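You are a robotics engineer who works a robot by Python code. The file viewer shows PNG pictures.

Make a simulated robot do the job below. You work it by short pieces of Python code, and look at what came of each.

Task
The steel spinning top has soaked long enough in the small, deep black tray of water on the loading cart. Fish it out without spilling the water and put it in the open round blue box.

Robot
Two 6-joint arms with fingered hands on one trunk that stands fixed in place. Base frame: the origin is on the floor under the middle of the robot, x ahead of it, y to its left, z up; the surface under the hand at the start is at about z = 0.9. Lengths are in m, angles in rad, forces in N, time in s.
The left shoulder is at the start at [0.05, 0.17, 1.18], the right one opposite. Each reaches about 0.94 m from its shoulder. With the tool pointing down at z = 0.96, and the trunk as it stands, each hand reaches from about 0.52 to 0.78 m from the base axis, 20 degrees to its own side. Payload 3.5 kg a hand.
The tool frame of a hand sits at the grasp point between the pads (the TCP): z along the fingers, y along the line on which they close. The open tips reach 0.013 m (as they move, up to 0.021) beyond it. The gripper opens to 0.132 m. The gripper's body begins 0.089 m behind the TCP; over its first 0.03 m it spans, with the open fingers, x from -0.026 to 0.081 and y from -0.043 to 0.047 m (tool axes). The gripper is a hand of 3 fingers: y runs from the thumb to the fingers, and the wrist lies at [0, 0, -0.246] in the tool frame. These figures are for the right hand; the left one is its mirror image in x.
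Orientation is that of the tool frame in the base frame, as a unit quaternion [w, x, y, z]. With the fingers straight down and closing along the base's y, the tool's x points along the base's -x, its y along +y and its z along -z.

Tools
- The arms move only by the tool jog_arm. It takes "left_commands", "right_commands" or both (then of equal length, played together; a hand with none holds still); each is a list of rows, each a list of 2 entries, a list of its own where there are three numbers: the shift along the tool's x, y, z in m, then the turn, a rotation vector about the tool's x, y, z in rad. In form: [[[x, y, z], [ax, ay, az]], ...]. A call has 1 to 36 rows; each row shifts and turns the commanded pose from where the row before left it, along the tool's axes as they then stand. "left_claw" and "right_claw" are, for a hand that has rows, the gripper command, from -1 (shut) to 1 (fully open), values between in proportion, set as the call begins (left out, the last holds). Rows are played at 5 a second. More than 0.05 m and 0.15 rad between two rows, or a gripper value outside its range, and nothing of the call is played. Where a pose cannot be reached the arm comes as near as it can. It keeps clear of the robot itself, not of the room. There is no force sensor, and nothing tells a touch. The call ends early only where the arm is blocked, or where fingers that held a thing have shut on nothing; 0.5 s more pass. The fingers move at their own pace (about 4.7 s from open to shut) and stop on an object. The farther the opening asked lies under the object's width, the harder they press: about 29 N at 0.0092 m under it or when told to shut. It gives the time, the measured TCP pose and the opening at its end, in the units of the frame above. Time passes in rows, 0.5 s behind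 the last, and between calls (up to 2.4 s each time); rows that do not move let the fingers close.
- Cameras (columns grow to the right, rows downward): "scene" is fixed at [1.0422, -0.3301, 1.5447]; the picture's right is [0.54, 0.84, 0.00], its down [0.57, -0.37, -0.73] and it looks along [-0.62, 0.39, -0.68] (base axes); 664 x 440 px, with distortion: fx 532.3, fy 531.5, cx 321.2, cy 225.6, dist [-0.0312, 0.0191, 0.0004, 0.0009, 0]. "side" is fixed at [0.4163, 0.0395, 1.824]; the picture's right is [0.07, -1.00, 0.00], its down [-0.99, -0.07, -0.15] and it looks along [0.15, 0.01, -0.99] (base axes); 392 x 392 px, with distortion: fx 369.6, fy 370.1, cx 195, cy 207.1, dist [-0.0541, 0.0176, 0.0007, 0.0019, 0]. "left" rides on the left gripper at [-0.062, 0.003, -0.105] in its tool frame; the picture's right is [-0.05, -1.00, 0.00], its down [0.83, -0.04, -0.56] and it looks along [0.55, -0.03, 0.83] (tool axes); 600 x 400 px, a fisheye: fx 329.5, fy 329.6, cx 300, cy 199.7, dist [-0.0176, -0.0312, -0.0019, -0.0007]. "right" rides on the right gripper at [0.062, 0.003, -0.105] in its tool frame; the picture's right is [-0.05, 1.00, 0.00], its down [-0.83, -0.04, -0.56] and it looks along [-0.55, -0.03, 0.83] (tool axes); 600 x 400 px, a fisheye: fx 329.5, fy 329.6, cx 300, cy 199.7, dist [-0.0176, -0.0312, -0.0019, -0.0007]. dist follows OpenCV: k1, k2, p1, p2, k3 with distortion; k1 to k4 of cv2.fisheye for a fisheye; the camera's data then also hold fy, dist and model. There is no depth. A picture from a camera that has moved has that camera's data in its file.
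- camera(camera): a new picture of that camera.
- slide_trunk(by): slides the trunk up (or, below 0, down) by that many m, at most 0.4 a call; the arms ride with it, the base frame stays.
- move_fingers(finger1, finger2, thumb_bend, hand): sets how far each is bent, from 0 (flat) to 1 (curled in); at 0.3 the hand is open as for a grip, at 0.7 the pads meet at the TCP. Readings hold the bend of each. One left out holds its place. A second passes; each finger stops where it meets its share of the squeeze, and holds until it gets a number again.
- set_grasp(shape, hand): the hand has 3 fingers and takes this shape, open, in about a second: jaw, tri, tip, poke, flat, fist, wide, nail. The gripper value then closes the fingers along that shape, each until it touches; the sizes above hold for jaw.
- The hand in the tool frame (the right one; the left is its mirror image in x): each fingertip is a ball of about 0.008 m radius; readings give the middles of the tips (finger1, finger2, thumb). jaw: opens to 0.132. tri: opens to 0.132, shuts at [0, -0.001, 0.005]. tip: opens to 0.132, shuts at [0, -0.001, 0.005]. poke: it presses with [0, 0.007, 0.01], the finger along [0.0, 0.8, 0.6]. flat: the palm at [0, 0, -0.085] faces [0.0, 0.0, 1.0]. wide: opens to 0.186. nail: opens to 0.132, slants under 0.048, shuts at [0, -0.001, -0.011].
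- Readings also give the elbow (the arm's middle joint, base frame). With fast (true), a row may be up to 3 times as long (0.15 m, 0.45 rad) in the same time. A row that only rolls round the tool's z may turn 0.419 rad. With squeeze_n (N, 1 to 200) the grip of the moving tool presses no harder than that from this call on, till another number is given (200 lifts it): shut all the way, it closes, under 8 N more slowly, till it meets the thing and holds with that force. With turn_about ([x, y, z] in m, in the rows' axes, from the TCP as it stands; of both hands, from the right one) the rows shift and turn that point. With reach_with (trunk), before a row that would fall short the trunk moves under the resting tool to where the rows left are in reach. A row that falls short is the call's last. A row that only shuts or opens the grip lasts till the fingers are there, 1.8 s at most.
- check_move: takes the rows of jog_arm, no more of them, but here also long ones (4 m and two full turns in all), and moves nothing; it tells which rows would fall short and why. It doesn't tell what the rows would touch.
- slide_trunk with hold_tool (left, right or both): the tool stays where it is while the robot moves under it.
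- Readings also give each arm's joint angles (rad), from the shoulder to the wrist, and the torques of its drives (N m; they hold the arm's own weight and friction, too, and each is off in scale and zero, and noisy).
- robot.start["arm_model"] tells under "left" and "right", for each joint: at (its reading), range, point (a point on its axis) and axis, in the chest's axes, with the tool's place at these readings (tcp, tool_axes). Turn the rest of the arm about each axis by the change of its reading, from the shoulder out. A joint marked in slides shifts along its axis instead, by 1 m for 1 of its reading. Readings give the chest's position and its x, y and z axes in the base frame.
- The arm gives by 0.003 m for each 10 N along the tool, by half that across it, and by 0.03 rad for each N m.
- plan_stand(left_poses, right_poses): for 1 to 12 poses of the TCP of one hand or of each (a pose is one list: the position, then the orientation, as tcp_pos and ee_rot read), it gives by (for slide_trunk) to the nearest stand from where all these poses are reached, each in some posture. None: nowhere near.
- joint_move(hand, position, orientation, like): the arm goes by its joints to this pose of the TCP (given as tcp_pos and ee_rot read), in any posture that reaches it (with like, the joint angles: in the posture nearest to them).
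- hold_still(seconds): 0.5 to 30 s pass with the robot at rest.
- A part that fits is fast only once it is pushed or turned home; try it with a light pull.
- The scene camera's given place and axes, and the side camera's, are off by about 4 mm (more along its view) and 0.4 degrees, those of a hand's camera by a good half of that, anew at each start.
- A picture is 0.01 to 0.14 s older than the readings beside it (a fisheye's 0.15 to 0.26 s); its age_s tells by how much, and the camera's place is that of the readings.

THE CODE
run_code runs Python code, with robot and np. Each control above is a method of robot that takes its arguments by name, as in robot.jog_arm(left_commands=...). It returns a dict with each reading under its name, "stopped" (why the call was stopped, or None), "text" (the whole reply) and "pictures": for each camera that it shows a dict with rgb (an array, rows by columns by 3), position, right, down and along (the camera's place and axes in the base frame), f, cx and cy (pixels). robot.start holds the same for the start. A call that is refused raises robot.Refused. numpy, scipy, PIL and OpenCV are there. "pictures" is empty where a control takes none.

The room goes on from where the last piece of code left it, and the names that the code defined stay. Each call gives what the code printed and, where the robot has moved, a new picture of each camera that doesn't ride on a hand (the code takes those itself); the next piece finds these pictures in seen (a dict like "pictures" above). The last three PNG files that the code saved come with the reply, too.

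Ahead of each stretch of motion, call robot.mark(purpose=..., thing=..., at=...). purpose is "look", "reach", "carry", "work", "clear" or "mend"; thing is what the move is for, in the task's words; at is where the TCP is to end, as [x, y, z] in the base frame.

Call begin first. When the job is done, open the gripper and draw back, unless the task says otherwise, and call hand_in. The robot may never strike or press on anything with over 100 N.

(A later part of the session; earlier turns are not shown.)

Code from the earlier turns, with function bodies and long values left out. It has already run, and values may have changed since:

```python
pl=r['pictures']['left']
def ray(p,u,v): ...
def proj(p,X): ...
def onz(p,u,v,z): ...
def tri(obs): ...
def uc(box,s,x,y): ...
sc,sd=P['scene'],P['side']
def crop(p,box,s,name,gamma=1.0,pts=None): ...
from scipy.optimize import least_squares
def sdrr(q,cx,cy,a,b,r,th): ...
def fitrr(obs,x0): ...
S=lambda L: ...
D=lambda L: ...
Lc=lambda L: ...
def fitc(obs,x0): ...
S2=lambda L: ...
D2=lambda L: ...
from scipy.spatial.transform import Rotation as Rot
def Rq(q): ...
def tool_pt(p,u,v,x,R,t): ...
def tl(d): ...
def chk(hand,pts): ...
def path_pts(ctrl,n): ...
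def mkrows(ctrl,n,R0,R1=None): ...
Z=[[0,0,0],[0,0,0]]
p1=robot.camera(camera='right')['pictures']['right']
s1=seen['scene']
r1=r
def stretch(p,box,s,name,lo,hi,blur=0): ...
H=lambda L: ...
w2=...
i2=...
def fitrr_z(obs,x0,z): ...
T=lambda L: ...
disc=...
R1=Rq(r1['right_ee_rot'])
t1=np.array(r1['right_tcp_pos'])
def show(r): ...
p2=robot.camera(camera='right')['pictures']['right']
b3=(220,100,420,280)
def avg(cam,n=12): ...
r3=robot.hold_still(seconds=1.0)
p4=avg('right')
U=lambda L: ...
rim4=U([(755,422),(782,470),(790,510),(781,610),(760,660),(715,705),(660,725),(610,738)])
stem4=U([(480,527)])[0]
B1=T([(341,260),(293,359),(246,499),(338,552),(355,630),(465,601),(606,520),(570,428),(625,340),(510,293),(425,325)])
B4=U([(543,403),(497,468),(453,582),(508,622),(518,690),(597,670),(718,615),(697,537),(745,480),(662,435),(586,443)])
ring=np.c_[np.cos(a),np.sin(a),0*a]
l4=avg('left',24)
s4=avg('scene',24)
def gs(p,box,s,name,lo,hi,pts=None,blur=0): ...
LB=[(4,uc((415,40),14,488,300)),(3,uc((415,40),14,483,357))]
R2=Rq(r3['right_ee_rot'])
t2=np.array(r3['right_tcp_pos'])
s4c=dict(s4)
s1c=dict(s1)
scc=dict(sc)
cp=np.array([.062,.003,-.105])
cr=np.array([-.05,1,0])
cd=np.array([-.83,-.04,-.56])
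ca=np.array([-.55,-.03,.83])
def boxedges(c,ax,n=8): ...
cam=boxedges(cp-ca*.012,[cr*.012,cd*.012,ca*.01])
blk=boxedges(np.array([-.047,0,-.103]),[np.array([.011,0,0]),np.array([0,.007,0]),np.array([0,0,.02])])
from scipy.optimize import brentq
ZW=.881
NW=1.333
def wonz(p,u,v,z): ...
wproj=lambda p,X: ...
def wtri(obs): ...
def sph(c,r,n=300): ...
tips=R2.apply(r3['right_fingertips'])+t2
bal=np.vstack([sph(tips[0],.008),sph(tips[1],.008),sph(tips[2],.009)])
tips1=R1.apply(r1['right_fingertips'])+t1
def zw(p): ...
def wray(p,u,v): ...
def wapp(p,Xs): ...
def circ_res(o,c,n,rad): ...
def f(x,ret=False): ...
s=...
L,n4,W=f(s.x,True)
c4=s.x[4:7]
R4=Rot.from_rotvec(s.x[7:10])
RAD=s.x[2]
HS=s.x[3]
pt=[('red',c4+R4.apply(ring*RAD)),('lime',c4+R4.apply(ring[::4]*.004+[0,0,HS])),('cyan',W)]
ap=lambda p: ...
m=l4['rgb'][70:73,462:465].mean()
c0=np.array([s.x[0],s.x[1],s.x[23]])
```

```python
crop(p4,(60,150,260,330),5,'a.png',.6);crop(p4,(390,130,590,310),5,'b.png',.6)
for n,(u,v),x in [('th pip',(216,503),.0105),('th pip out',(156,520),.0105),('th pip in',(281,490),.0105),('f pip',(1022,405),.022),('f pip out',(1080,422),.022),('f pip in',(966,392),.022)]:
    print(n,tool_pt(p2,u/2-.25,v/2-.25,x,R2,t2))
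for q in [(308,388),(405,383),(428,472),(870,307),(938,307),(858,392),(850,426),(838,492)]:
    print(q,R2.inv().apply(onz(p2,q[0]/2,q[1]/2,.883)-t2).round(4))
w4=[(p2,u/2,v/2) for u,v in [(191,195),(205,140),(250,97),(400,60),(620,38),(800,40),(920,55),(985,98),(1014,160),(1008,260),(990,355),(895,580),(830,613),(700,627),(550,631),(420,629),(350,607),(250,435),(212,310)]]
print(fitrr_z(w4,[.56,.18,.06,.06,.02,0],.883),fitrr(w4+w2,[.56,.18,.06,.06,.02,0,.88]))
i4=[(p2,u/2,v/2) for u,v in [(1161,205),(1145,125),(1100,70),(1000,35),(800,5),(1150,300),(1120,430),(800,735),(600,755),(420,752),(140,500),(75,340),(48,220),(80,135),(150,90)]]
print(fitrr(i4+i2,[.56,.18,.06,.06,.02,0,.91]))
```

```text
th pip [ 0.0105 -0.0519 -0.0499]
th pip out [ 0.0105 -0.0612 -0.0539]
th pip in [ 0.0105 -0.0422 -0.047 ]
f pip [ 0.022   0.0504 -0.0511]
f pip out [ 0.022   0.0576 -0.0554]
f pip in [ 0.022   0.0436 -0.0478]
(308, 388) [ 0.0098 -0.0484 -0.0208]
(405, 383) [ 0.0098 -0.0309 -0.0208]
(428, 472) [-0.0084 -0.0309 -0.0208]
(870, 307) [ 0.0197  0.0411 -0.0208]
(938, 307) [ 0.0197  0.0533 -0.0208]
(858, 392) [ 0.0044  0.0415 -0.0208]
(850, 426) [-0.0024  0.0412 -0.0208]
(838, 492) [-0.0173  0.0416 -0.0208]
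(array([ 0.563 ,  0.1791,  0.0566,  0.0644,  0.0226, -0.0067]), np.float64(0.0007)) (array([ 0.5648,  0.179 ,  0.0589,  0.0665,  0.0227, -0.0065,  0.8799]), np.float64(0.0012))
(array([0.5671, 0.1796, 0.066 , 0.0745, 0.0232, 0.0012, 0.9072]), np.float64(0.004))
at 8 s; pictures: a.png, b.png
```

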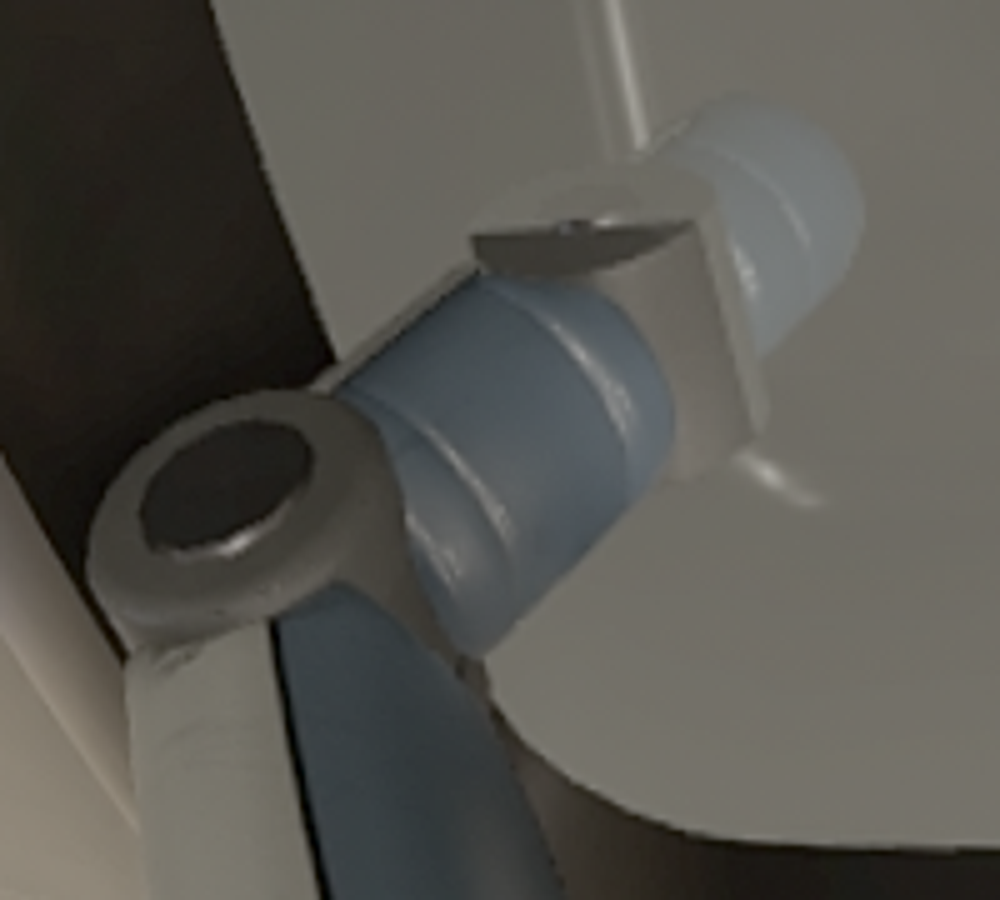

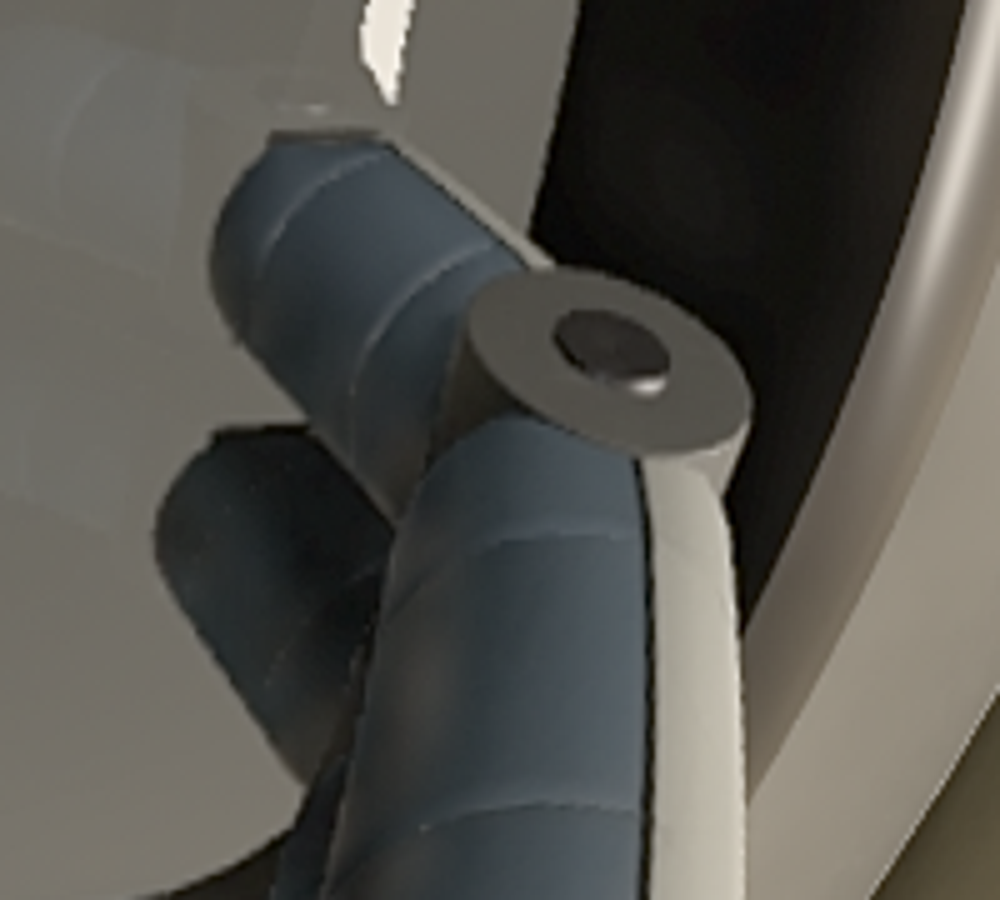

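```python
def cyl(c,r,hw):
    a=np.linspace(0,6.283,24,endpoint=False)
    return np.vstack([np.array(c)+np.c_[0*a+s_*hw,r*np.cos(a),r*np.sin(a)] for s_ in(-1,0,1)])
def caps(a,b,r): return np.vstack([sph(np.array(a)*(1-t)+np.array(b)*t,r,50) for t in np.linspace(0,1,5)])
def hand(g):
    d=(g-.054)/2;out={}
    tip,dip,pip,bs=[0,-.0363-d,.0044],[0,-.040-.68*d,-.0185],[0,-.053-.2*d,-.049],[0,-.03,-.092]
    out['thumb']=np.vstack([caps(tip,dip,.009),cyl(dip,.0095,.009),caps(dip,pip,.0095),cyl(pip,.0105,.010),caps(pip,bs,.0105)])
    F=[]
    for x in(.012,-.012):
        tip,dip,pip,bs=[x,.035+d,.0045],[x,.048+.62*d,-.016],[x,.052+.2*d,-.0495],[x,.035,-.092]
        F+=[caps(tip,dip,.008),cyl(dip,.008,.008),caps(dip,pip,.008),cyl(pip,.0087,.0087),caps(pip,bs,.009)]
    out['fing']=np.vstack(F)
    out['cam']=boxedges(cp-ca*.012,[cr*.009,cd*.009,ca*.012])
    out['palm']=boxedges(np.array([0,.002,-.11]),[np.array([.026,0,0]),np.array([0,.045,0]),np.array([0,0,.022])])
    return out
def trayclear(X):
    z=np.minimum(X[:,2],.912);a=.059+.085*(z-.88);b=.066+.085*(z-.88);r=.022+.06*(z-.88)
    x=abs(X[:,0]-.5645)-(a-r);y=abs(X[:,1]-.179)-(b-r)
    sd_=-(np.hypot(np.maximum(x,0),np.maximum(y,0))+np.minimum(np.maximum(x,y),0)-r)
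    up=X[:,2]-.912
    return np.where(up>0,np.hypot(up,np.maximum(sd_,0)),np.maximum(sd_,up)).min()
Rdown=Rot.from_quat([0,1,0,0])
def ori(yaw,al,side=0): return Rot.from_euler('z',yaw,degrees=True)*Rot.from_euler('y',-al,degrees=True)*Rot.from_euler('x',side,degrees=True)*Rdown
G=np.array([0,.001,.0045])
Hm=hand(.052)
for yaw in (15,25,32,37,45):
  for al in (15,18,21,24):
    for side in (0,3):
        R=ori(yaw,al,side);t=c4-R.apply(G)
        nt=R.inv().apply(n4)
        print(yaw,al,side,{k:round(1000*trayclear(R.apply(v)+t),1) for k,v in Hm.items()},'low',round((R.apply(Hm['fing'])+t)[:,2].min(),4),'n in tool',nt.round(2))
```

```text
15 15 0 {'thumb': np.float64(10.0), 'fing': np.float64(-7.0), 'cam': np.float64(-1.1), 'palm': np.float64(15.3)} low 0.8172 n in tool [ 0.32 -0.22 -0.92]
15 15 3 {'thumb': np.float64(9.3), 'fing': np.float64(-5.5), 'cam': np.float64(-1.2), 'palm': np.float64(20.4)} low 0.8188 n in tool [ 0.32 -0.17 -0.93]
15 18 0 {'thumb': np.float64(10.0), 'fing': np.float64(-6.6), 'cam': np.float64(-6.2), 'palm': np.float64(16.0)} low 0.8165 n in tool [ 0.27 -0.22 -0.94]
15 18 3 {'thumb': np.float64(8.6), 'fing': np.float64(-5.1), 'cam': np.float64(-6.1), 'palm': np.float64(21.3)} low 0.8181 n in tool [ 0.27 -0.17 -0.95]
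15 21 0 {'thumb': np.float64(10.0), 'fing': np.float64(-6.2), 'cam': np.float64(-11.3), 'palm': np.float64(16.7)} low 0.8159 n in tool [ 0.22 -0.22 -0.95]
15 21 3 {'thumb': np.float64(7.9), 'fing': np.float64(-4.7), 'cam': np.float64(-11.2), 'palm': np.float64(18.3)} low 0.8175 n in tool [ 0.22 -0.17 -0.96]
15 24 0 {'thumb': np.float64(9.7), 'fing': np.float64(-5.8), 'cam': np.float64(-16.7), 'palm': np.float64(11.9)} low 0.8153 n in tool [ 0.17 -0.22 -0.96]
15 24 3 {'thumb': np.float64(7.2), 'fing': np.float64(-4.3), 'cam': np.float64(-16.3), 'palm': np.float64(12.9)} low 0.8168 n in tool [ 0.17 -0.17 -0.97]
25 15 0 {'thumb': np.float64(4.2), 'fing': np.float64(-6.1), 'cam': np.float64(-0.9), 'palm': np.float64(17.2)} low 0.8172 n in tool [ 0.35 -0.12 -0.93]
25 15 3 {'thumb': np.float64(3.7), 'fing': np.float64(-4.6), 'cam': np.float64(0.4), 'palm': np.float64(16.5)} low 0.8188 n in tool [ 0.35 -0.08 -0.93]
25 18 0 {'thumb': np.float64(4.2), 'fing': np.float64(-5.5), 'cam': np.float64(-5.9), 'palm': np.float64(18.5)} low 0.8165 n in tool [ 0.3  -0.12 -0.95]
25 18 3 {'thumb': np.float64(3.6), 'fing': np.float64(-4.0), 'cam': np.float64(-3.9), 'palm': np.float64(15.6)} low 0.8181 n in tool [ 0.3  -0.07 -0.95]
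25 21 0 {'thumb': np.float64(4.2), 'fing': np.float64(-4.9), 'cam': np.float64(-10.1), 'palm': np.float64(13.3)} low 0.8159 n in tool [ 0.25 -0.12 -0.96]
25 21 3 {'thumb': np.float64(3.5), 'fing': np.float64(-3.3), 'cam': np.float64(-8.7), 'palm': np.float64(12.8)} low 0.8175 n in tool [ 0.25 -0.07 -0.97]
25 24 0 {'thumb': np.float64(4.2), 'fing': np.float64(-4.3), 'cam': np.float64(-14.7), 'palm': np.float64(8.4)} low 0.8153 n in tool [ 0.2  -0.12 -0.97]
25 24 3 {'thumb': np.float64(3.5), 'fing': np.float64(-2.7), 'cam': np.float64(-14.1), 'palm': np.float64(10.4)} low 0.8168 n in tool [ 0.2  -0.07 -0.98]
32 15 0 {'thumb': np.float64(0.3), 'fing': np.float64(-4.5), 'cam': np.float64(1.4), 'palm': np.float64(16.5)} low 0.8172 n in tool [ 0.36 -0.05 -0.93]
32 15 3 {'thumb': np.float64(-0.7), 'fing': np.float64(-3.0), 'cam': np.float64(3.6), 'palm': np.float64(12.7)} low 0.8188 n in tool [ 0.36 -0.   -0.93]
32 18 0 {'thumb': np.float64(0.4), 'fing': np.float64(-3.8), 'cam': np.float64(-3.7), 'palm': np.float64(16.7)} low 0.8165 n in tool [ 0.31 -0.05 -0.95]
32 18 3 {'thumb': np.float64(-0.3), 'fing': np.float64(-2.2), 'cam': np.float64(-1.2), 'palm': np.float64(12.6)} low 0.8181 n in tool [ 0.31 -0.   -0.95]
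32 21 0 {'thumb': np.float64(0.5), 'fing': np.float64(-3.1), 'cam': np.float64(-7.6), 'palm': np.float64(12.1)} low 0.8159 n in tool [ 0.26 -0.05 -0.96]
32 21 3 {'thumb': np.float64(-0.3), 'fing': np.float64(-1.4), 'cam': np.float64(-6.7), 'palm': np.float64(9.3)} low 0.8175 n in tool [ 0.26 -0.   -0.97]
32 24 0 {'thumb': np.float64(0.5), 'fing': np.float64(-2.3), 'cam': np.float64(-12.9), 'palm': np.float64(7.4)} low 0.8153 n in tool [ 0.21 -0.05 -0.98]
32 24 3 {'thumb': np.float64(-0.3), 'fing': np.float64(-0.6), 'cam': np.float64(-10.7), 'palm': np.float64(6.5)} low 0.8168 n in tool [ 0.21 -0.   -0.98]
37 15 0 {'thumb': np.float64(-3.1), 'fing': np.float64(-2.9), 'cam': np.float64(4.2), 'palm': np.float64(14.6)} low 0.8172 n in tool [ 0.36 -0.   -0.93]
37 15 3 {'thumb': np.float64(-5.5), 'fing': np.float64(-1.4), 'cam': np.float64(6.8), 'palm': np.float64(10.9)} low 0.8188 n in tool [ 0.36  0.05 -0.93]
37 18 0 {'thumb': np.float64(-2.2), 'fing': np.float64(-2.1), 'cam': np.float64(-1.6), 'palm': np.float64(14.9)} low 0.8165 n in tool [ 0.31 -0.   -0.95]
37 18 3 {'thumb': np.float64(-3.6), 'fing': np.float64(-0.5), 'cam': np.float64(0.9), 'palm': np.float64(11.1)} low 0.8181 n in tool [ 0.31  0.05 -0.95]
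37 21 0 {'thumb': np.float64(-2.1), 'fing': np.float64(-1.3), 'cam': np.float64(-5.4), 'palm': np.float64(11.8)} low 0.8159 n in tool [ 0.26 -0.   -0.97]
37 21 3 {'thumb': np.float64(-2.8), 'fing': np.float64(0.4), 'cam': np.float64(-4.2), 'palm': np.float64(7.4)} low 0.8175 n in tool [ 0.26  0.05 -0.96]
37 24 0 {'thumb': np.float64(-2.2), 'fing': np.float64(-0.4), 'cam': np.float64(-11.0), 'palm': np.float64(7.3)} low 0.8153 n in tool [ 0.21 -0.   -0.98]
37 24 3 {'thumb': np.float64(-2.8), 'fing': np.float64(1.2), 'cam': np.float64(-8.8), 'palm': np.float64(4.2)} low 0.8168 n in tool [ 0.21  0.05 -0.98]
45 15 0 {'thumb': np.float64(-10.0), 'fing': np.float64(0.6), 'cam': np.float64(8.3), 'palm': np.float64(12.7)} low 0.8172 n in tool [ 0.35  0.08 -0.93]
45 15 3 {'thumb': np.float64(-12.7), 'fing': np.float64(2.0), 'cam': np.float64(5.1), 'palm': np.float64(9.2)} low 0.8188 n in tool [ 0.35  0.13 -0.93]
45 18 0 {'thumb': np.float64(-8.1), 'fing': np.float64(1.5), 'cam': np.float64(2.0), 'palm': np.float64(13.1)} low 0.8165 n in tool [ 0.3   0.08 -0.95]
45 18 3 {'thumb': np.float64(-11.0), 'fing': np.float64(3.0), 'cam': np.float64(-0.2), 'palm': np.float64(9.9)} low 0.8181 n in tool [ 0.3   0.13 -0.94]
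45 21 0 {'thumb': np.float64(-6.4), 'fing': np.float64(2.3), 'cam': np.float64(-3.5), 'palm': np.float64(9.6)} low 0.8159 n in tool [ 0.25  0.08 -0.96]
45 21 3 {'thumb': np.float64(-9.2), 'fing': np.float64(3.9), 'cam': np.float64(-5.0), 'palm': np.float64(5.7)} low 0.8175 n in tool [ 0.25  0.13 -0.96]
45 24 0 {'thumb': np.float64(-5.9), 'fing': np.float64(3.3), 'cam': np.float64(-9.2), 'palm': np.float64(5.3)} low 0.8153 n in tool [ 0.2   0.08 -0.98]
45 24 3 {'thumb': np.float64(-7.6), 'fing': np.float64(4.9), 'cam': np.float64(-10.0), 'palm': np.float64(1.8)} low 0.8168 n in tool [ 0.2   0.13 -0.97]
at 8 s; pictures: none, as the robot has not moved
```

```python
def hand2(yf,yt):
    out={};d=-yt-.0363
    tip,dip,pip,bs=[0,-.0363-d,.0044],[0,-.040-.72*d,-.0185],[0,-.053-.25*d,-.049],[0,-.03,-.092]
    out['thumb']=np.vstack([caps(tip,dip,.009),cyl(dip,.0095,.009),caps(dip,pip,.0095),cyl(pip,.0105,.010),caps(pip,bs,.0105)])
    F=[];d=yf-.035
    for x in(.012,-.012):
        tip,dip,pip,bs=[x,.035+d,.0045],[x,.048+.62*d,-.016],[x,.052+.2*d,-.0495],[x,.035,-.092]
        F+=[caps(tip,dip,.008),cyl(dip,.008,.008),caps(dip,pip,.008),cyl(pip,.0087,.0087),caps(pip,bs,.009)]
    out['fing']=np.vstack(F);out['cam']=Hm['cam'];out['palm']=Hm['palm'];return out
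res=[]
for gy in (.001,.004,.007,.010,.014):
  for mode in ('sym','asym'):
    yf=gy+.0245+.003;yt=gy-.0282-.004
    if mode=='sym': yf=max(yf,-yt-.001);yt=-yf-.001
    Hh=hand2(yf,yt)
    for yaw in range(10,46,4):
      for al in (6,9,12,14,16):
        for side in (-3,0,3,6,9):
            R=ori(yaw,al,side);t=c4+[0,0,.001]-R.apply([0,gy,.0045])
            cl=[round(1000*float(trayclear(R.apply(v)+t)),1) for v in Hh.values()]
            nt=R.inv().apply(n4)
            res.append((min(cl),gy,mode,yaw,al,side,cl,nt.round(2).tolist()))
for mode in ('sym','asym'):
  for al in (6,9,12,14,16):
    for x in sorted([q for q in res if q[2]==mode and q[4]==al and abs(q[7][1])<.11],reverse=True)[:3]: print(x)
```

```text
(0.8, 0.004, 'sym', 14, 6, 9, [3.8, 0.8, 18.8, 5.4], [0.45, -0.09, -0.89])
(0.5, 0.007, 'sym', 14, 6, 9, [0.5, 1.8, 19.0, 4.5], [0.45, -0.09, -0.89])
(0.5, 0.004, 'sym', 18, 6, 9, [1.1, 0.5, 20.2, 3.4], [0.47, -0.06, -0.88])
(1.2, 0.004, 'sym', 14, 9, 9, [3.7, 1.2, 12.4, 9.5], [0.41, -0.09, -0.91])
(1.0, 0.004, 'sym', 18, 9, 9, [2.5, 1.0, 13.9, 6.3], [0.42, -0.05, -0.9])
(0.5, 0.007, 'sym', 18, 9, 6, [2.0, 0.5, 13.3, 8.9], [0.42, -0.1, -0.9])
(1.6, 0.004, 'sym', 18, 12, 9, [3.2, 1.6, 7.5, 10.2], [0.38, -0.05, -0.93])
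(1.6, 0.004, 'sym', 14, 12, 9, [3.1, 1.6, 6.0, 12.4], [0.36, -0.09, -0.93])
(1.0, 0.007, 'sym', 18, 12, 6, [2.0, 1.0, 6.9, 12.5], [0.38, -0.1, -0.92])
(1.9, 0.004, 'sym', 18, 14, 9, [2.7, 1.9, 3.3, 9.4], [0.34, -0.05, -0.94])
(1.8, 0.004, 'sym', 22, 14, 9, [1.8, 2.2, 5.2, 8.0], [0.36, -0.01, -0.93])
(1.7, 0.004, 'sym', 14, 14, 9, [2.7, 1.9, 1.7, 11.3], [0.33, -0.09, -0.94])
(1.5, 0.004, 'sym', 26, 16, 6, [2.0, 1.5, 1.6, 9.6], [0.33, -0.02, -0.94])
(1.2, 0.001, 'sym', 26, 16, 9, [1.8, 1.2, 2.7, 7.3], [0.33, 0.03, -0.94])
(0.9, 0.004, 'sym', 22, 16, 9, [2.5, 2.6, 0.9, 6.2], [0.32, -0.01, -0.95])
(1.8, 0.007, 'asym', 14, 6, 9, [2.8, 1.8, 19.0, 4.5], [0.45, -0.09, -0.89])
(0.8, 0.01, 'asym', 18, 6, 6, [0.8, 1.1, 20.1, 5.8], [0.47, -0.1, -0.88])
(0.8, 0.01, 'asym', 14, 6, 9, [0.8, 2.9, 19.2, 3.6], [0.45, -0.09, -0.89])
(2.3, 0.007, 'asym', 14, 9, 9, [2.5, 2.3, 12.5, 8.6], [0.41, -0.09, -0.91])
(1.6, 0.01, 'asym', 18, 9, 6, [2.2, 1.6, 13.8, 8.0], [0.42, -0.1, -0.9])
(1.5, 0.007, 'asym', 18, 9, 9, [1.5, 2.1, 14.3, 5.3], [0.42, -0.05, -0.9])
(2.1, 0.01, 'asym', 18, 12, 6, [2.3, 2.1, 7.4, 9.7], [0.38, -0.1, -0.92])
(2.1, 0.007, 'asym', 18, 12, 9, [2.1, 2.6, 8.0, 7.8], [0.38, -0.05, -0.93])
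(1.9, 0.007, 'asym', 14, 12, 9, [1.9, 2.7, 6.1, 9.5], [0.36, -0.09, -0.93])
(2.2, 0.004, 'asym', 22, 14, 9, [2.6, 2.2, 5.2, 8.0], [0.36, -0.01, -0.93])
(1.9, 0.004, 'asym', 18, 14, 9, [3.7, 1.9, 3.3, 9.4], [0.34, -0.05, -0.94])
(1.8, 0.01, 'asym', 18, 14, 6, [1.8, 2.4, 3.3, 8.5], [0.34, -0.1, -0.93])
(1.8, 0.001, 'asym', 26, 16, 9, [1.8, 2.2, 2.7, 7.3], [0.33, 0.03, -0.94])
(1.7, 0.01, 'asym', 26, 16, 3, [2.2, 1.9, 1.7, 8.7], [0.33, -0.07, -0.94])
(1.5, 0.007, 'asym', 22, 16, 9, [1.5, 3.6, 1.8, 3.6], [0.32, -0.01, -0.95])
at 8 s; pictures: none, as the robot has not moved
```

```python
from scipy.optimize import minimize
blk=boxedges(np.array([-.034,0,-.109]),[np.array([.009,0,0]),np.array([0,.007,0]),np.array([0,0,.019])])
HH={}
def getH(gy):
    gy=round(gy,3)
    if gy not in HH:
        yf=max(gy+.0275,.0312-gy);h=hand2(yf,-yf-.001);h['blk']=blk;HH[gy]=h
    return HH[gy]
def ev(yaw,al,side,gy,dz=.001):
    R=ori(yaw,al,side);t=c4+[0,0,dz]-R.apply([0,gy,.0045]);h=getH(gy)
    cl=[1000*float(trayclear(R.apply(v)+t)) for v in h.values()]
    balls=R.apply([[.012,gy+.0245,.0045],[-.012,gy+.0245,.0045],[0,gy-.0282,.0045]])+t
    return cl,(balls-c4)@n4*1000,balls[:,2].min()-.008
for yaw in range(-180,180,12):
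    best=None
    for gy in (.001,.004):
        def cost(x):
            cl,off,low=ev(yaw,x[0],x[1],gy,x[2]/1000)
            return -min(min(cl),6)+.7*np.abs(off).max()+2000*max(0,.816-low)
        a0=20*np.cos(np.radians(yaw-37));s0=-20*np.sin(np.radians(yaw-37))
        o=minimize(cost,[a0,s0,1],method='Nelder-Mead',options=dict(initial_simplex=np.array([a0,s0,1])+np.vstack([np.zeros(3),np.diag([4,4,2])]),xatol=.1,fatol=.05))
        if best is None or o.fun<best[0]: best=(o.fun,gy,o.x)
    cl,off,low=ev(yaw,best[2][0],best[2][1],best[1],best[2][2]/1000)
    print(yaw,best[1],best[2].round(1),np.round(cl,1),off.round(1),round(low,4))
```

```text
-180 0.001 [-16.6 -17.9   6.6] [ 8.8  6.  34.3  6.  19.2] [4.1 9.4 3.7] 0.816
-168 0.004 [-28.2 -12.4   6.2] [ 4.8  2.4 46.1  3.8  2.5] [4.9 7.  4. ] 0.816
-156 0.004 [-31.   -5.8   4.2] [ 5.2 -0.5 49.5  1.6 -0.5] [3.3 5.1 2.5] 0.816
-144 0.004 [-28.3   5.6  -0.5] [ 0.6 -3.2 49.1 -3.2 -0. ] [ 0.6  3.9 -3.5] 0.816
-132 0.004 [-30.    7.6  -0.6] [ 7.8 -7.4 50.2 -7.4  1.8] [-1.1  1.2 -1.1] 0.8162
-120 0.001 [-32.7  12.9   1.2] [ 4.1 -9.5 53.  -9.5  1.3] [0.6 1.1 1.1] 0.816
-108 0.004 [-27.8  18.    3.6] [-0.7 -8.5 45.4 -8.5  6.6] [1.6 2.8 3.8] 0.816
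-96 0.004 [-23.2  23.6   6.3] [-1.7 -6.1 40.3 -6.1  7.8] [3.7 5.  6. ] 0.816
-84 0.004 [-17.9  29.4   9.1] [-2.1 -5.7 35.5 -5.7  6.9] [6.5 7.5 7.8] 0.816
-72 0.004 [-8.7 32.4 10.8] [-1.5 -6.3 21.5 -6.3 10.8] [7.3 9.  9.5] 0.816
-60 0.004 [ 1.  29.9  9.9] [ 3.8 -6.7 10.7 -6.7 19. ] [ 4.4  6.5 11. ] 0.816
-48 0.004 [ 5.6 29.8  9.8] [11.6 -3.7  4.6 -3.6 20.1] [ 5.   5.7 11. ] 0.816
-36 0.001 [ 9.5 30.1  9.9] [ 7.5  0.2  0.2  0.2 23.9] [ 6.6  5.8 10. ] 0.816
-24 0.001 [ 9.6 25.1  7.7] [ 2.7  2.6  2.7  2.7 30.1] [5.3 1.8 9.3] 0.816
-12 0.001 [ 8.3 18.3  4.7] [ 2.7  2.6  6.8  9.7 19.2] [ 3.2 -3.2  8.1] 0.816
0 0.001 [10.2 14.7  2.9] [ 4.3  4.3  4.8 14.4 17.1] [ 3.2 -4.4  5.8] 0.816
12 0.004 [13.4  9.7  2.2] [ 2.4  2.4  3.2 11.8 19.7] [ 3.5 -4.4  4.4] 0.8177
24 0.004 [15.5  7.7  0.2] [ 1.9  1.9  1.9  7.8 19.8] [ 4.  -4.   0.4] 0.8167
36 0.001 [17.4  0.6  0.2] [-0.4 -0.4 -0.4 15.  27.6] [ 3.9 -3.7  0.2] 0.8169
48 0.001 [ 17.6 -10.9   3.9] [-1.8  0.  -1.8  4.6 35.1] [ 5.2 -2.2  5.1] 0.816
60 0.001 [ 19.8 -16.8   6.6] [-4.2  5.2 -3.9 -3.8 35.5] [6.9 1.2 6.9] 0.816
72 0.001 [ 19.8 -21.4   8.4] [-6.   2.9 -5.9 -6.  36.9] [8.3 4.  7.5] 0.816
84 0.001 [ 16.2 -27.3  10. ] [-6.4  1.1 -5.2 -6.4 34.6] [9.4 5.5 8.9] 0.816
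96 0.001 [ 11.7 -31.7  11. ] [-5.8 -0.5 -5.7 -5.8 31.8] [10.   6.8  9.5] 0.8161
108 0.001 [ 10.7 -32.3  11. ] [-5.   2.  -4.9 -4.9 28.3] [10.   9.1  8.1] 0.816
120 0.001 [  5.2 -30.4   9.4] [-2.8  5.6  3.1 -2.8 25.1] [9.8 9.8 5. ] 0.816
132 0.001 [ -0.9 -28.1   7.6] [ 0.6 11.2 11.7  0.6 21.1] [9.1 9.9 2.3] 0.816
144 0.001 [ -8.3 -24.9   7.8] [ 5.6  7.4 23.9  5.7 16.2] [ 9.8 11.   1.7] 0.816
156 0.004 [-16.4 -26.    9.6] [ 7.3  6.1 35.9  6.1  7.1] [ 9.4 10.5  5.3] 0.816
168 0.004 [-20.7 -23.1   9.1] [ 6.1  6.2 39.2  7.8  6. ] [7.9 9.7 5.7] 0.816
at 8 s; pictures: none, as the robot has not moved
```

```python
import time
def segd(r,z,a,b):
    ex,ez=b[0]-a[0],b[1]-a[1];t=np.clip(((r-a[0])*ex+(z-a[1])*ez)/(ex*ex+ez*ez),0,1)
    dr=r-a[0]-t*ex;dz=z-a[1]-t*ez;return np.hypot(dr,dz),dr,dz
def sdf_top(Pl,re):
    r=np.hypot(Pl[...,0],Pl[...,1])+1e-9;z=Pl[...,2];Rr_=.0192-re
    d1=segd(r,z,(0,-Rr_*.727),(Rr_,0));d2=segd(r,z,(Rr_,0),(0,Rr_*.45));d3=segd(r,z,(0,0),(0,.026))
    D=np.stack([d1[0]-re,d2[0]-re,d3[0]-.004]);k=D.argmin(0)
    ch=lambda i:np.where(k==0,d1[i],np.where(k==1,d2[i],d3[i]))
    L_=ch(0)+1e-12;gr=ch(1)/L_;gz=ch(2)/L_
    return D.min(0),np.stack([gr*Pl[...,0]/r,gr*Pl[...,1]/r,gz],-1)
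SG=np.array([1,1,-1.]);XF=np.array([.012,-.012,0]);RF=np.array([.008,.008,.009])
def links(q):
    tip=np.stack([XF+0*q,SG*q,.0045+0*q],-1)
    dy=np.where(SG>0,.013-.38*(q-.035),.0037-.30*(q-.0363));Ln=np.array([.0243,.0243,.0232])
    return tip,np.stack([0*q,SG*dy,-np.sqrt(np.maximum(Ln**2-dy**2,.014**2))],-1)
def cross(a,b): return np.stack([a[...,1]*b[...,2]-a[...,2]*b[...,1],a[...,2]*b[...,0]-a[...,0]*b[...,2],a[...,0]*b[...,1]-a[...,1]*b[...,0]],-1)
def sim(Rh,th,q0,mu,re,c,n,F=8.,Tc=1.3,Tl=.4,dt=6e-4):
    N=len(q0);m=.08;I=2e-5;k=4000.
    x=c.copy();ax=np.cross([0,0,1],n);ang=np.arccos(n[:,2]);R=Rot.from_rotvec(ax/np.linalg.norm(ax,axis=1)[:,None]*ang[:,None])
    zf=x[:,2]-(.0192-re)*np.sin(ang)-re
    v=np.zeros((N,3));w=np.zeros((N,3));q=q0.copy();ts=np.zeros((N,3));S_=np.zeros((N,6,3));Fy=np.zeros((N,3));th=th.copy()
    MU=np.c_[mu,mu,mu,np.full((N,3),.4)];share=np.array([.5,.5,1])*F;RhT=Rh.transpose(0,2,1)
    for it in range(int((Tc+Tl)/dt)):
        vz=.06 if it*dt>Tc else 0;th[:,2]+=vz*dt
        qd=-.016*np.clip((share-Fy)/(.3*share),0,1)*(q>RF);q+=qd*dt
        M=R.as_matrix();MT=M.transpose(0,2,1);tip,ax=links(q)
        Pw=(tip+ts[...,None]*ax)@RhT+th[:,None];aw=ax@RhT
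        d,g=sdf_top((Pw-x[:,None])@M,re[:,None]);g=g@MT
        ts=np.clip(ts-.05*(g*aw).sum(-1)/.024,0,1)
        nz=M[:,:,2];dn=nz*nz[:,2:3]-[0,0,1];dn/=np.linalg.norm(dn,axis=1)[:,None]+1e-9;Rr_=(.0192-re)[:,None]
        fp=np.stack([dn*Rr_,-nz*Rr_*.727,nz*.026],1);fp[:,:,2]-=np.c_[re,re,0*re+.004]
        r=np.concatenate([Pw-g*d[...,None]-x[:,None],fp],1)
        nn=np.concatenate([-g,np.broadcast_to([0,0,1.],(N,3,3))],1)
        pen=np.concatenate([RF-d,zf[:,None]-x[:,2:3]-fp[:,:,2]],1)
        vr=v[:,None]+cross(w[:,None],r);vr[:,:3]-=(SG*qd)[...,None]*Rh[:,None,:,1]+[0,0,vz]
        vn=(vr*nn).sum(-1);fn=np.maximum(k*pen-4*vn,0)*(pen>0);vt=vr-vn[...,None]*nn
        S_-=k*vt*dt;S_-=(S_*nn).sum(-1)[...,None]*nn;ft=S_-3*vt
        sc_=np.minimum(1,MU*fn/(np.linalg.norm(ft,axis=-1)+1e-12))[...,None];ft*=sc_;S_*=sc_
        Fc=fn[...,None]*nn+ft;Fy=-(Fc[:,:3]*Rh[:,None,:,1]).sum(-1)*SG
        v+=dt*(Fc.sum(1)/m+[0,0,-9]-3*v);w+=dt*(cross(r,Fc).sum(1)/I-10*w)
        x+=v*dt;R=Rot.from_rotvec(w*dt)*R
    nz=R.as_matrix()[:,:,2]
    return (x[:,2]-c[:,2]>.014)&(Fy[:,2]>F*.4),np.einsum('nij,ni->nj',Rh,nz),q
rng=np.random.default_rng(0)
def trial(cands,mus=(.4,.6,.8,1.1),K=8,Tc=1.3):
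    A=[];
    for R,t,q in cands:
        for mu in mus:
            for j in range(K): A.append((R.as_matrix(),t,q,mu,(.0005,.002)[j%2],c4+rng.normal(0,.001,3),n4))
    A=[np.array(z,float) for z in zip(*A)]
    ok,nz,q=sim(*A,Tc=Tc);sh=(len(cands),len(mus),K)
    return ok.reshape(sh),nz.reshape(sh+(3,)),q.reshape(sh+(3,))
def cand(yaw,al,side,gy,dz,gx=0,q=None):
    R=ori(yaw,al,side);q=q or max(gy+.0275,.0312-gy);return R,c4+[0,0,dz]-R.apply([gx,gy,.0045]),[q,q,q+.001]
C=[(22,14,9,.004,0),(22,14,9,.004,.002),(22,14,9,.004,-.001),(12,13,10,.004,.001),(0,10,14.7,.001,.003),(-24,9,22,.001,.006),(-53,0,20,0,.007),(127,0,-18,0,.005),(110,5,-18,0,.005)]
t0=time.time();ok,nz,q=trial([cand(*c) for c in C]);print(time.time()-t0)
for c,o,n_ in zip(C,ok,nz): print(c,o.mean(1),n_[-1][o[-1]].mean(0).round(2) if o[-1].any() else None)
```

```text
2.9012160301208496
(22, 14, 9, 0.004, 0) [0.625 0.875 1.    1.   ] [ 0.37 -0.03 -0.93]
(22, 14, 9, 0.004, 0.002) [0.125 0.25  0.25  1.   ] [ 0.59  0.07 -0.59]
(22, 14, 9, 0.004, -0.001) [0.5   0.875 0.875 1.   ] [ 0.51  0.01 -0.72]
(12, 13, 10, 0.004, 0.001) [0.125 0.375 0.625 1.   ] [ 0.35 -0.11 -0.93]
(0, 10, 14.7, 0.001, 0.003) [0.25  0.125 0.25  0.5  ] [ 0.33 -0.12 -0.94]
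(-24, 9, 22, 0.001, 0.006) [0.125 0.    0.    0.125] [ 0.5  -0.15 -0.85]
(-53, 0, 20, 0, 0.007) [0.    0.375 0.875 1.   ] [ 0.   -0.34 -0.94]
(127, 0, -18, 0, 0.005) [0. 0. 0. 0.] None
(110, 5, -18, 0, 0.005) [0. 0. 0. 0.] None
at 8 s; pictures: none, as the robot has not moved
```

```python
Rt=R4.as_matrix();ZF=c4[2]-.0115
def topclear(R,t,q):
    tip,ax=links(np.array([q],float));Pw=np.vstack([R.apply(tip[0]+s_*ax[0])+t for s_ in np.linspace(0,1,6)])
    d,_=sdf_top((Pw-c4)@Rt,np.array(.001));return (d-np.tile(RF,6)).min()
HQ={}
def wallclear(R,t,q):
    key=(round(q[0],3),round(q[2],3))
    if key not in HQ: h=hand2(key[0],-key[1]);h['blk']=blk;HQ[key]=h
    return np.array([trayclear(R.apply(v)+t) for v in HQ[key].values()])
t0=time.time();C=[]
while len(C)<260 and time.time()-t0<25:
    yaw=rng.uniform(8,50);c=(yaw,rng.uniform(8,17),rng.uniform(-5,5)+(37-yaw)*.5,rng.uniform(0,.008),rng.uniform(-.003,.001),rng.uniform(-.008,.002))
    R,t,q=cand(*c,q=rng.choice([.031,.033,.035]))
    tip,_=links(np.array([q]));low=((R.apply(tip[0])+t)[:,2]-RF).min()-ZF
    if low<-.0005: continue
    tc=topclear(R,t,q)
    if tc<.0018: continue
    wc=wallclear(R,t,q)
    if wc.min()<.0015: continue
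    C.append((c,(R,t,q),wc,tc,low))
print(len(C))
ok,nz,q=trial([c[1] for c in C],mus=(.45,.7),K=8,Tc=1.1);print(time.time()-t0)
sc_=[o.mean()+100*c[2].min() for o,c in zip(ok,C)]
for i in np.argsort(sc_)[::-1][:22]:
    c=C[i];print(np.round(c[0][:3],1),np.round(np.array(c[0][3:])*1000,1),c[1][2][0],'wall',(c[2]*1000).round(1),'top',round(c[3]*1000,1),'floor',round(c[4]*1000,1),ok[i].mean(1))
```

```text
46
30.36063003540039
[20.8 12.   5.1] [ 6.8  1.  -1.5] 0.033 wall [ 3.   1.8  6.4 12.5 18.3] top 2.1 floor -0.3 [0.875 0.875]
[28.4 14.8  2.9] [ 5.6  0.6 -2.6] 0.033 wall [ 2.2  1.7  1.9 11.4 22.5] top 2.3 floor 0.5 [0.625 0.75 ]
[24.6 14.6  4.3] [ 6.2  0.7 -1.4] 0.033 wall [ 2.9  1.6  2.6 11.  21.2] top 2.4 floor -0.0 [0.375 0.875]
[28.1 12.4  4.2] [ 3.5  1.  -3.7] 0.031 wall [ 2.5  1.5  6.2 11.8 20.2] top 2.0 floor 0.2 [0.375 0.875]
[35.6 13.4  1.4] [ 0.7  0.8 -7.6] 0.031 wall [ 2.7  2.4  2.5 14.1 25.7] top 3.5 floor 0.4 [0.25 0.75]
[30.8 14.   2.8] [ 3.2  0.7 -4.4] 0.031 wall [ 2.9  1.9  2.9 12.7 23.1] top 1.9 floor 0.5 [0.125 0.875]
[29.3 13.7  3.8] [ 3.   0.7 -5.2] 0.031 wall [ 3.9  2.1  2.5 11.8 22.3] top 1.9 floor -0.3 [0.125 0.75 ]
[33.3 13.6  2.3] [ 0.9  0.2 -6.9] 0.031 wall [ 3.7  1.7  1.7 13.4 24.5] top 3.5 floor -0.2 [0.125 0.75 ]
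[31.  12.3  3. ] [ 2.7  0.1 -5.4] 0.031 wall [ 2.3  1.7  5.3 12.1 20.9] top 2.1 floor -0.3 [0.125 0.75 ]
[36.6 13.6  2. ] [ 0.1  0.6 -7.8] 0.033 wall [ 1.5  1.8  3.  13.1 25.6] top 6.0 floor 0.1 [0.    0.875]
[34.8 14.3  1.8] [ 2.  -0.1 -5.9] 0.031 wall [ 1.5  2.5  1.6 12.6 24.5] top 2.6 floor -0.1 [0.125 0.75 ]
[25.5 11.5  2.7] [ 7.8  0.4 -3.6] 0.035 wall [ 1.6  1.6  6.9 12.2 18.5] top 2.1 floor 0.1 [0.125 0.5  ]
[33.9 10.7  2.1] [ 0.7  0.  -8. ] 0.031 wall [ 2.2  1.5  6.7 12.2 21.4] top 3.4 floor -0.2 [0.125 0.5  ]
[32.5 13.8  2.7] [ 1.7  1.  -6. ] 0.031 wall [ 3.3  1.8  2.4 13.  24.3] top 2.9 floor 0.5 [0.  0.5]
[34.4 13.   2.2] [ 1.3  0.1 -6.3] 0.031 wall [ 1.6  1.9  4.1 13.1 23.3] top 3.2 floor -0.1 [0.  0.5]
[28.8 13.   4.2] [ 2.7  0.8 -5.3] 0.031 wall [ 3.8  1.9  3.9 12.2 21.4] top 2.1 floor -0.3 [0.125 0.25 ]
[27.4 13.2  3.1] [ 4.9  0.8 -4.9] 0.033 wall [ 4.   1.6  2.8 12.5 21.7] top 2.3 floor 0.1 [0.    0.375]
[29.9 11.7  1.8] [ 4.8  0.4 -5.5] 0.033 wall [ 2.4  1.5  5.6 13.1 20.7] top 2.1 floor 0.5 [0.    0.375]
[28.8 13.5  2.9] [ 4.6  0.6 -5.6] 0.033 wall [ 3.8  1.9  2.  11.9 22.4] top 2.2 floor -0.1 [0.   0.25]
[34.1 10.6  1.5] [ 2.   0.8 -7.8] 0.031 wall [ 1.6  2.4  7.8 12.8 21.8] top 2.2 floor 1.0 [0.   0.25]
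[27.8 12.3  2.7] [ 6.7  0.3 -5.4] 0.035 wall [ 2.   2.   4.6 11.9 20.1] top 2.3 floor -0.3 [0.    0.125]
[30.6 11.8  3.2] [ 2.8  0.3 -5.9] 0.031 wall [ 2.6  1.9  5.8 11.9 20.5] top 1.9 floor -0.3 [0.    0.125]
at 8 s; pictures: none, as the robot has not moved
```

```python
Rg,tg,qg=cand(22,13.5,7.5,.005,.0003,-.0005,q=.033)
print(tg,wallclear(Rg,tg,qg)*1000,topclear(Rg,tg,qg)*1000)
ok,_,_=trial([(Rg,tg,qg)],K=24);print(ok.mean(2))
tp=tg-Rg.apply([0,0,.013]);print(tp)
ctrl=[t2,tp]
pts_,u=path_pts(ctrl,8);rv=(R2.inv()*Rg).as_rotvec()
for p_,u_ in zip(pts_,u):
    R=R2*Rot.from_rotvec(rv*u_);print(p_.round(4),(wallclear(R,p_,qg)*1000).round(1),round(topclear(R,p_,qg)*1000,1))
for b in (.01,.007,.004,.002,0):
    p_=tg-Rg.apply([0,0,b]);print(b,(wallclear(Rg,p_,qg)*1000).round(1),round(topclear(Rg,p_,qg)*1000,1))
rows=mkrows(ctrl,8,R2,Rg)
print(robot.check_move(right_commands=rows+[[[0,0,.013],[0,0,0]]])['text'])
```

```text
[0.59154731 0.18778622 0.83199053] [ 1.95057909  1.40176087  5.003765    9.35874288 17.81280151] 3.708485251803166
[[0.54166667 0.75       0.625      1.        ]]
[0.58939322 0.18508581 0.84452319]
[0.5651 0.1781 0.8622] [ 4.8  9.2 50.2 44.4 44.1] 16.2
[0.5665 0.1785 0.8612] [ 4.4  8.9 48.3 43.5 43.4] 16.3
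[0.5693 0.1793 0.8592] [ 3.6  8.3 44.3 39.4 41.9] 14.8
[0.573  0.1804 0.8564] [ 2.6  7.8 38.7 33.7 39.9] 13.0
[0.5772 0.1816 0.8534] [ 1.9  7.1 32.2 27.4 37.5] 11.1
[0.5815 0.1828 0.8503] [ 1.4  6.1 25.4 21.2 35.1] 9.5
[0.5852 0.1839 0.8476] [ 1.2  5.5 19.7 15.7 32.8] 8.1
[0.588  0.1847 0.8455] [ 1.2  5.2 16.1 11.7 31.1] 7.3
[0.5894 0.1851 0.8445] [ 1.2  5.2 14.4  9.9 30.2] 6.9
0.01 [ 1.6  4.3 11.9  9.1 27.3] 5.2
0.007 [ 2.   3.4  9.4  9.3 24.4] 4.1
0.004 [ 2.4  2.6  7.2  9.2 21.6] 3.5
0.002 [ 2.2  2.   6.   9.1 19.7] 3.4
0 [ 2.   1.4  5.   9.4 17.8] 3.7
every row is in reach
right fingertips at the last pose, as now bent (base frame): [[0.568, 0.215, 0.829], [0.59, 0.224, 0.835], [0.607, 0.155, 0.824]]
at 8 s; pictures: scene, side
```

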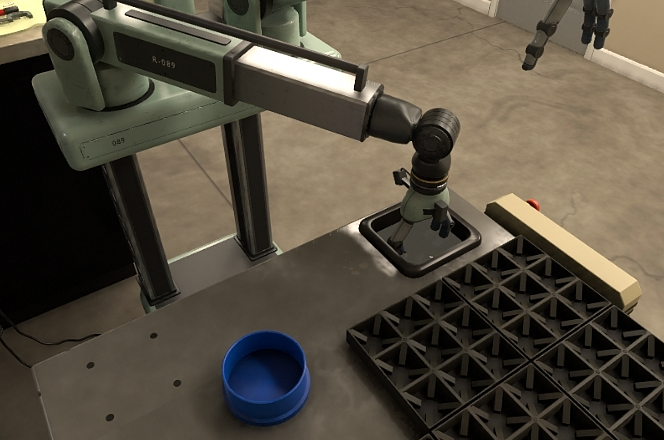

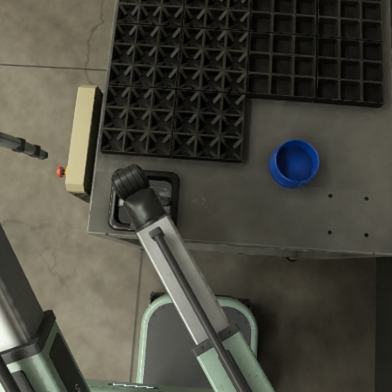

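```python
tp2=tp+[0,.0018,0]
robot.mark(purpose="reach",thing="steel spinning top",at=tg.tolist())
r5=robot.jog_arm(right_commands=mkrows([t2,(t2+tp2)/2+[0,.002,0],tp2],8,R2,Rg),right_claw=-0.24);show(r5)
p5=avg('right',10);p5['late']=True;l5=avg('left',6);l5['late']=True
s5=avg('scene',8);s5['late']=True;s5['cx']-=.5;s5['cy']+=1.7
crop(p5,(0,0,600,400),2,'a.png',.6,ap(p5))
b5=(200,70,440,290);m=np.median(p5['rgb'][100:250,240:380]);gs(p5,b5,4,'b.png',m-8,m+14,ap(p5))
crop(s5,(345,150,495,290),6,'c.png',.6,ap(s5))
```

```text
{'stopped': None, 'time': 9.7, 'right_tcp_pos': [0.5901, 0.1867, 0.8444], 'right_ee_rot': [0.104, -0.197, 0.971, 0.084], 'right_finger_gap': 0.0498, 'right_bend': [0.55, 0.55, 0.55], 'right_fingertips': [[0.0125, 0.0329, 0.0053], [-0.0118, 0.0328, 0.0051], [-0.0001, -0.0342, 0.0039]], 'right_joint torques': [-0.43, 11.41, -0.06, -4.59, 0.04, 0.24, -0.12]}
at 10 s; pictures: scene, side, a.png, b.png, c.png
```

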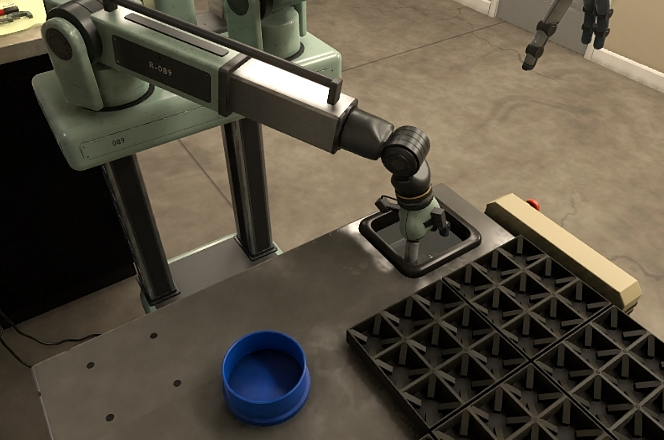

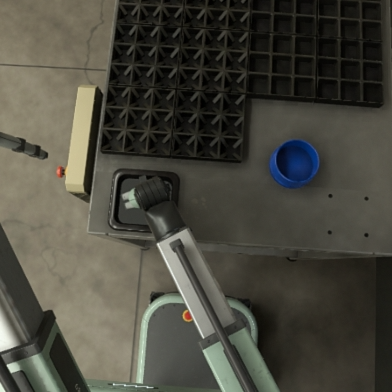

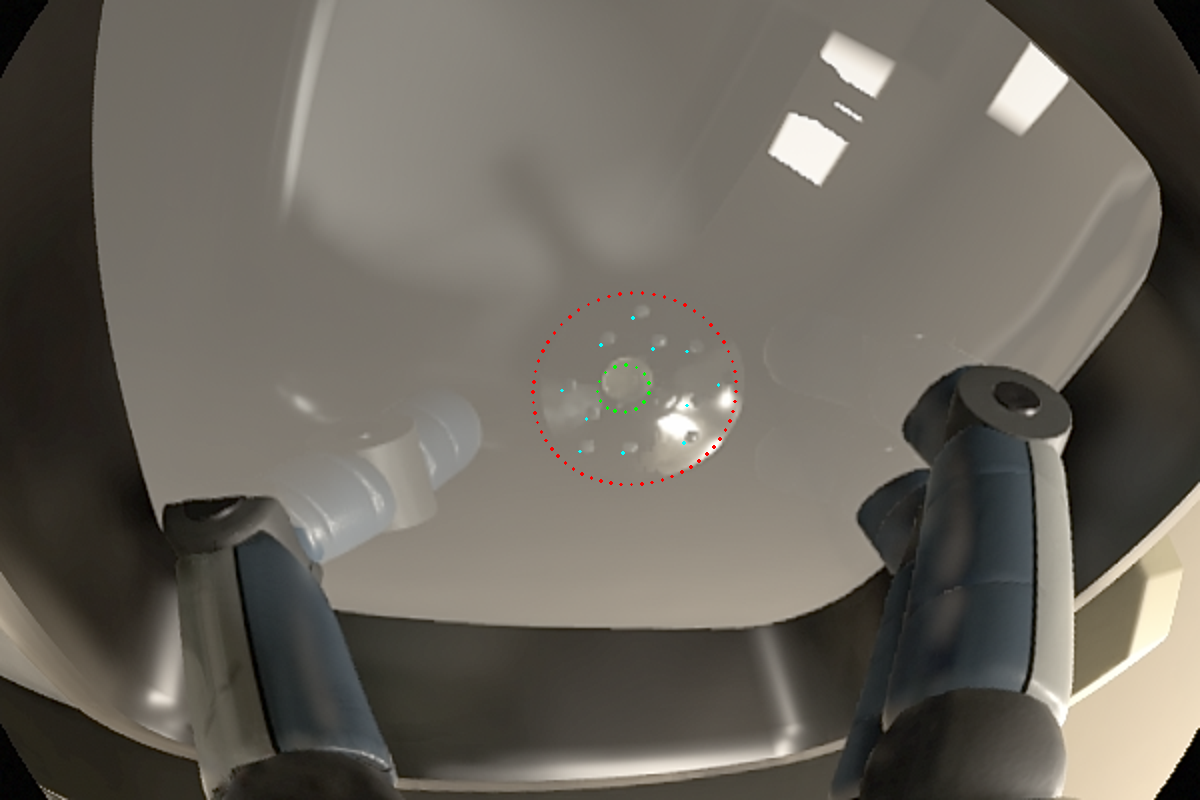

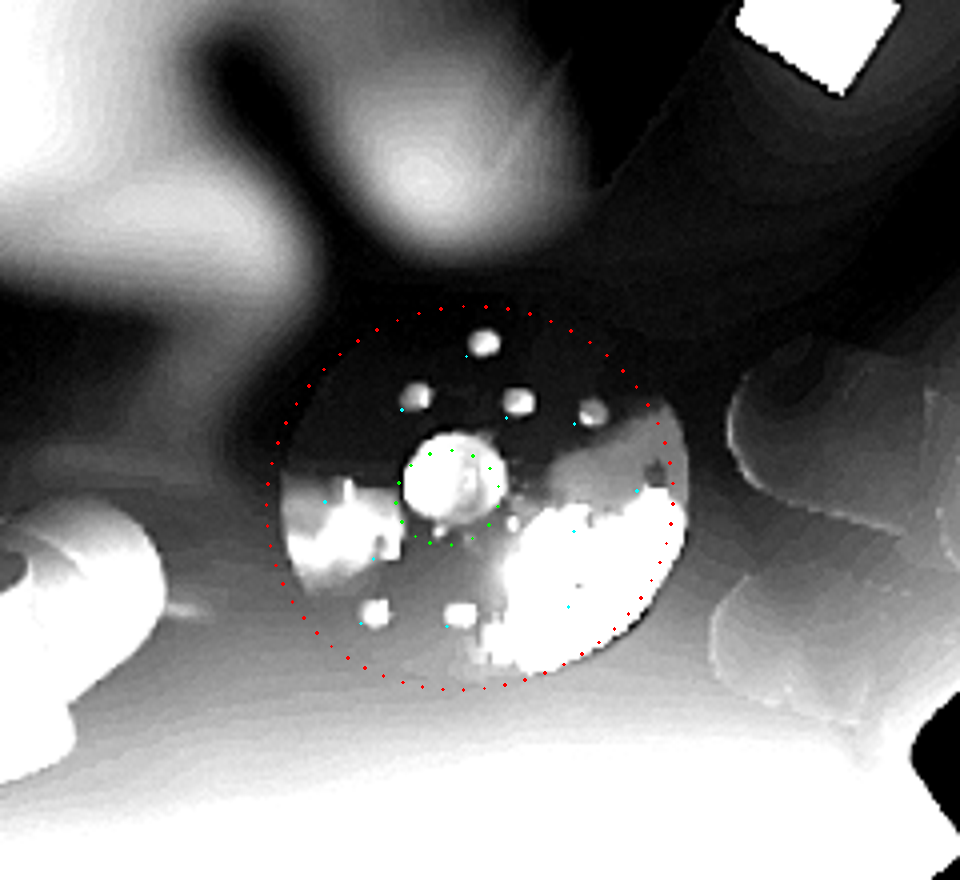

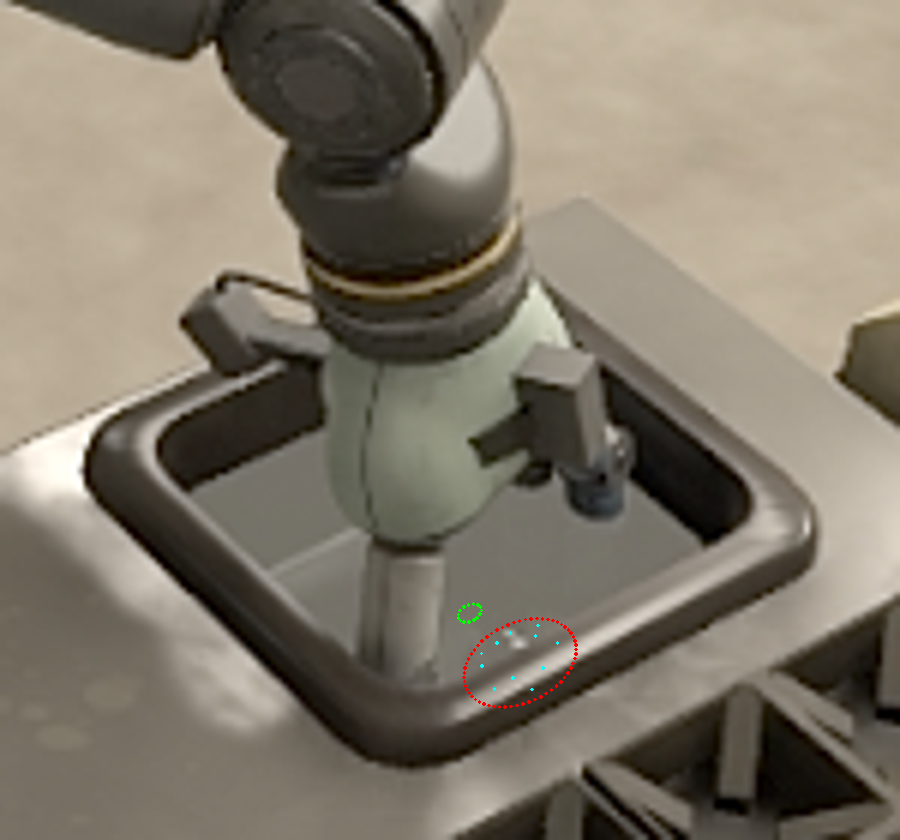

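```python
t5=np.array(r5['right_tcp_pos']);R5=Rq(r5['right_ee_rot'])
r6=robot.jog_arm(right_commands=mkrows([t5,tg+[-.0003,.0005,0]],3,R5));show(r6)
r7=robot.jog_arm(right_commands=[Z],right_claw=-1,squeeze_n=10);show(r7)
p7=avg('right',8);p7['late']=True
crop(p7,(0,0,600,400),2,'a.png',.6)
b5=(200,90,440,310);m=np.median(p7['rgb'][130:280,240:380]);gs(p7,b5,4,'b.png',m-12,m+25,ap(p7))
```

```text
{'stopped': None, 'time': 10.7, 'right_tcp_pos': [0.5913, 0.1864, 0.835], 'right_ee_rot': [0.106, -0.197, 0.971, 0.082], 'right_finger_gap': 0.0495, 'right_bend': [0.55, 0.55, 0.55], 'right_fingertips': [[0.0125, 0.0329, 0.0053], [-0.0118, 0.0328, 0.0051], [-0.0001, -0.0342, 0.0039]], 'right_joint torques': [-1.02, 8.8, -0.25, -3.15, 0.23, -0.11, -0.01]}
{'stopped': None, 'time': 13.1, 'right_tcp_pos': [0.5901, 0.1869, 0.8333], 'right_ee_rot': [0.104, -0.198, 0.971, 0.085], 'right_finger_gap': 0.0191, 'right_bend': [0.7, 0.64, 0.63], 'right_fingertips': [[0.0126, 0.0088, 0.0041], [-0.0123, 0.0172, 0.0057], [-0.0002, -0.0177, 0.0034]], 'right_joint torques': [-0.91, 11.01, -0.14, -4.64, 0.29, 0.13, -0.05]}
at 13 s; pictures: scene, side, a.png, b.png
```

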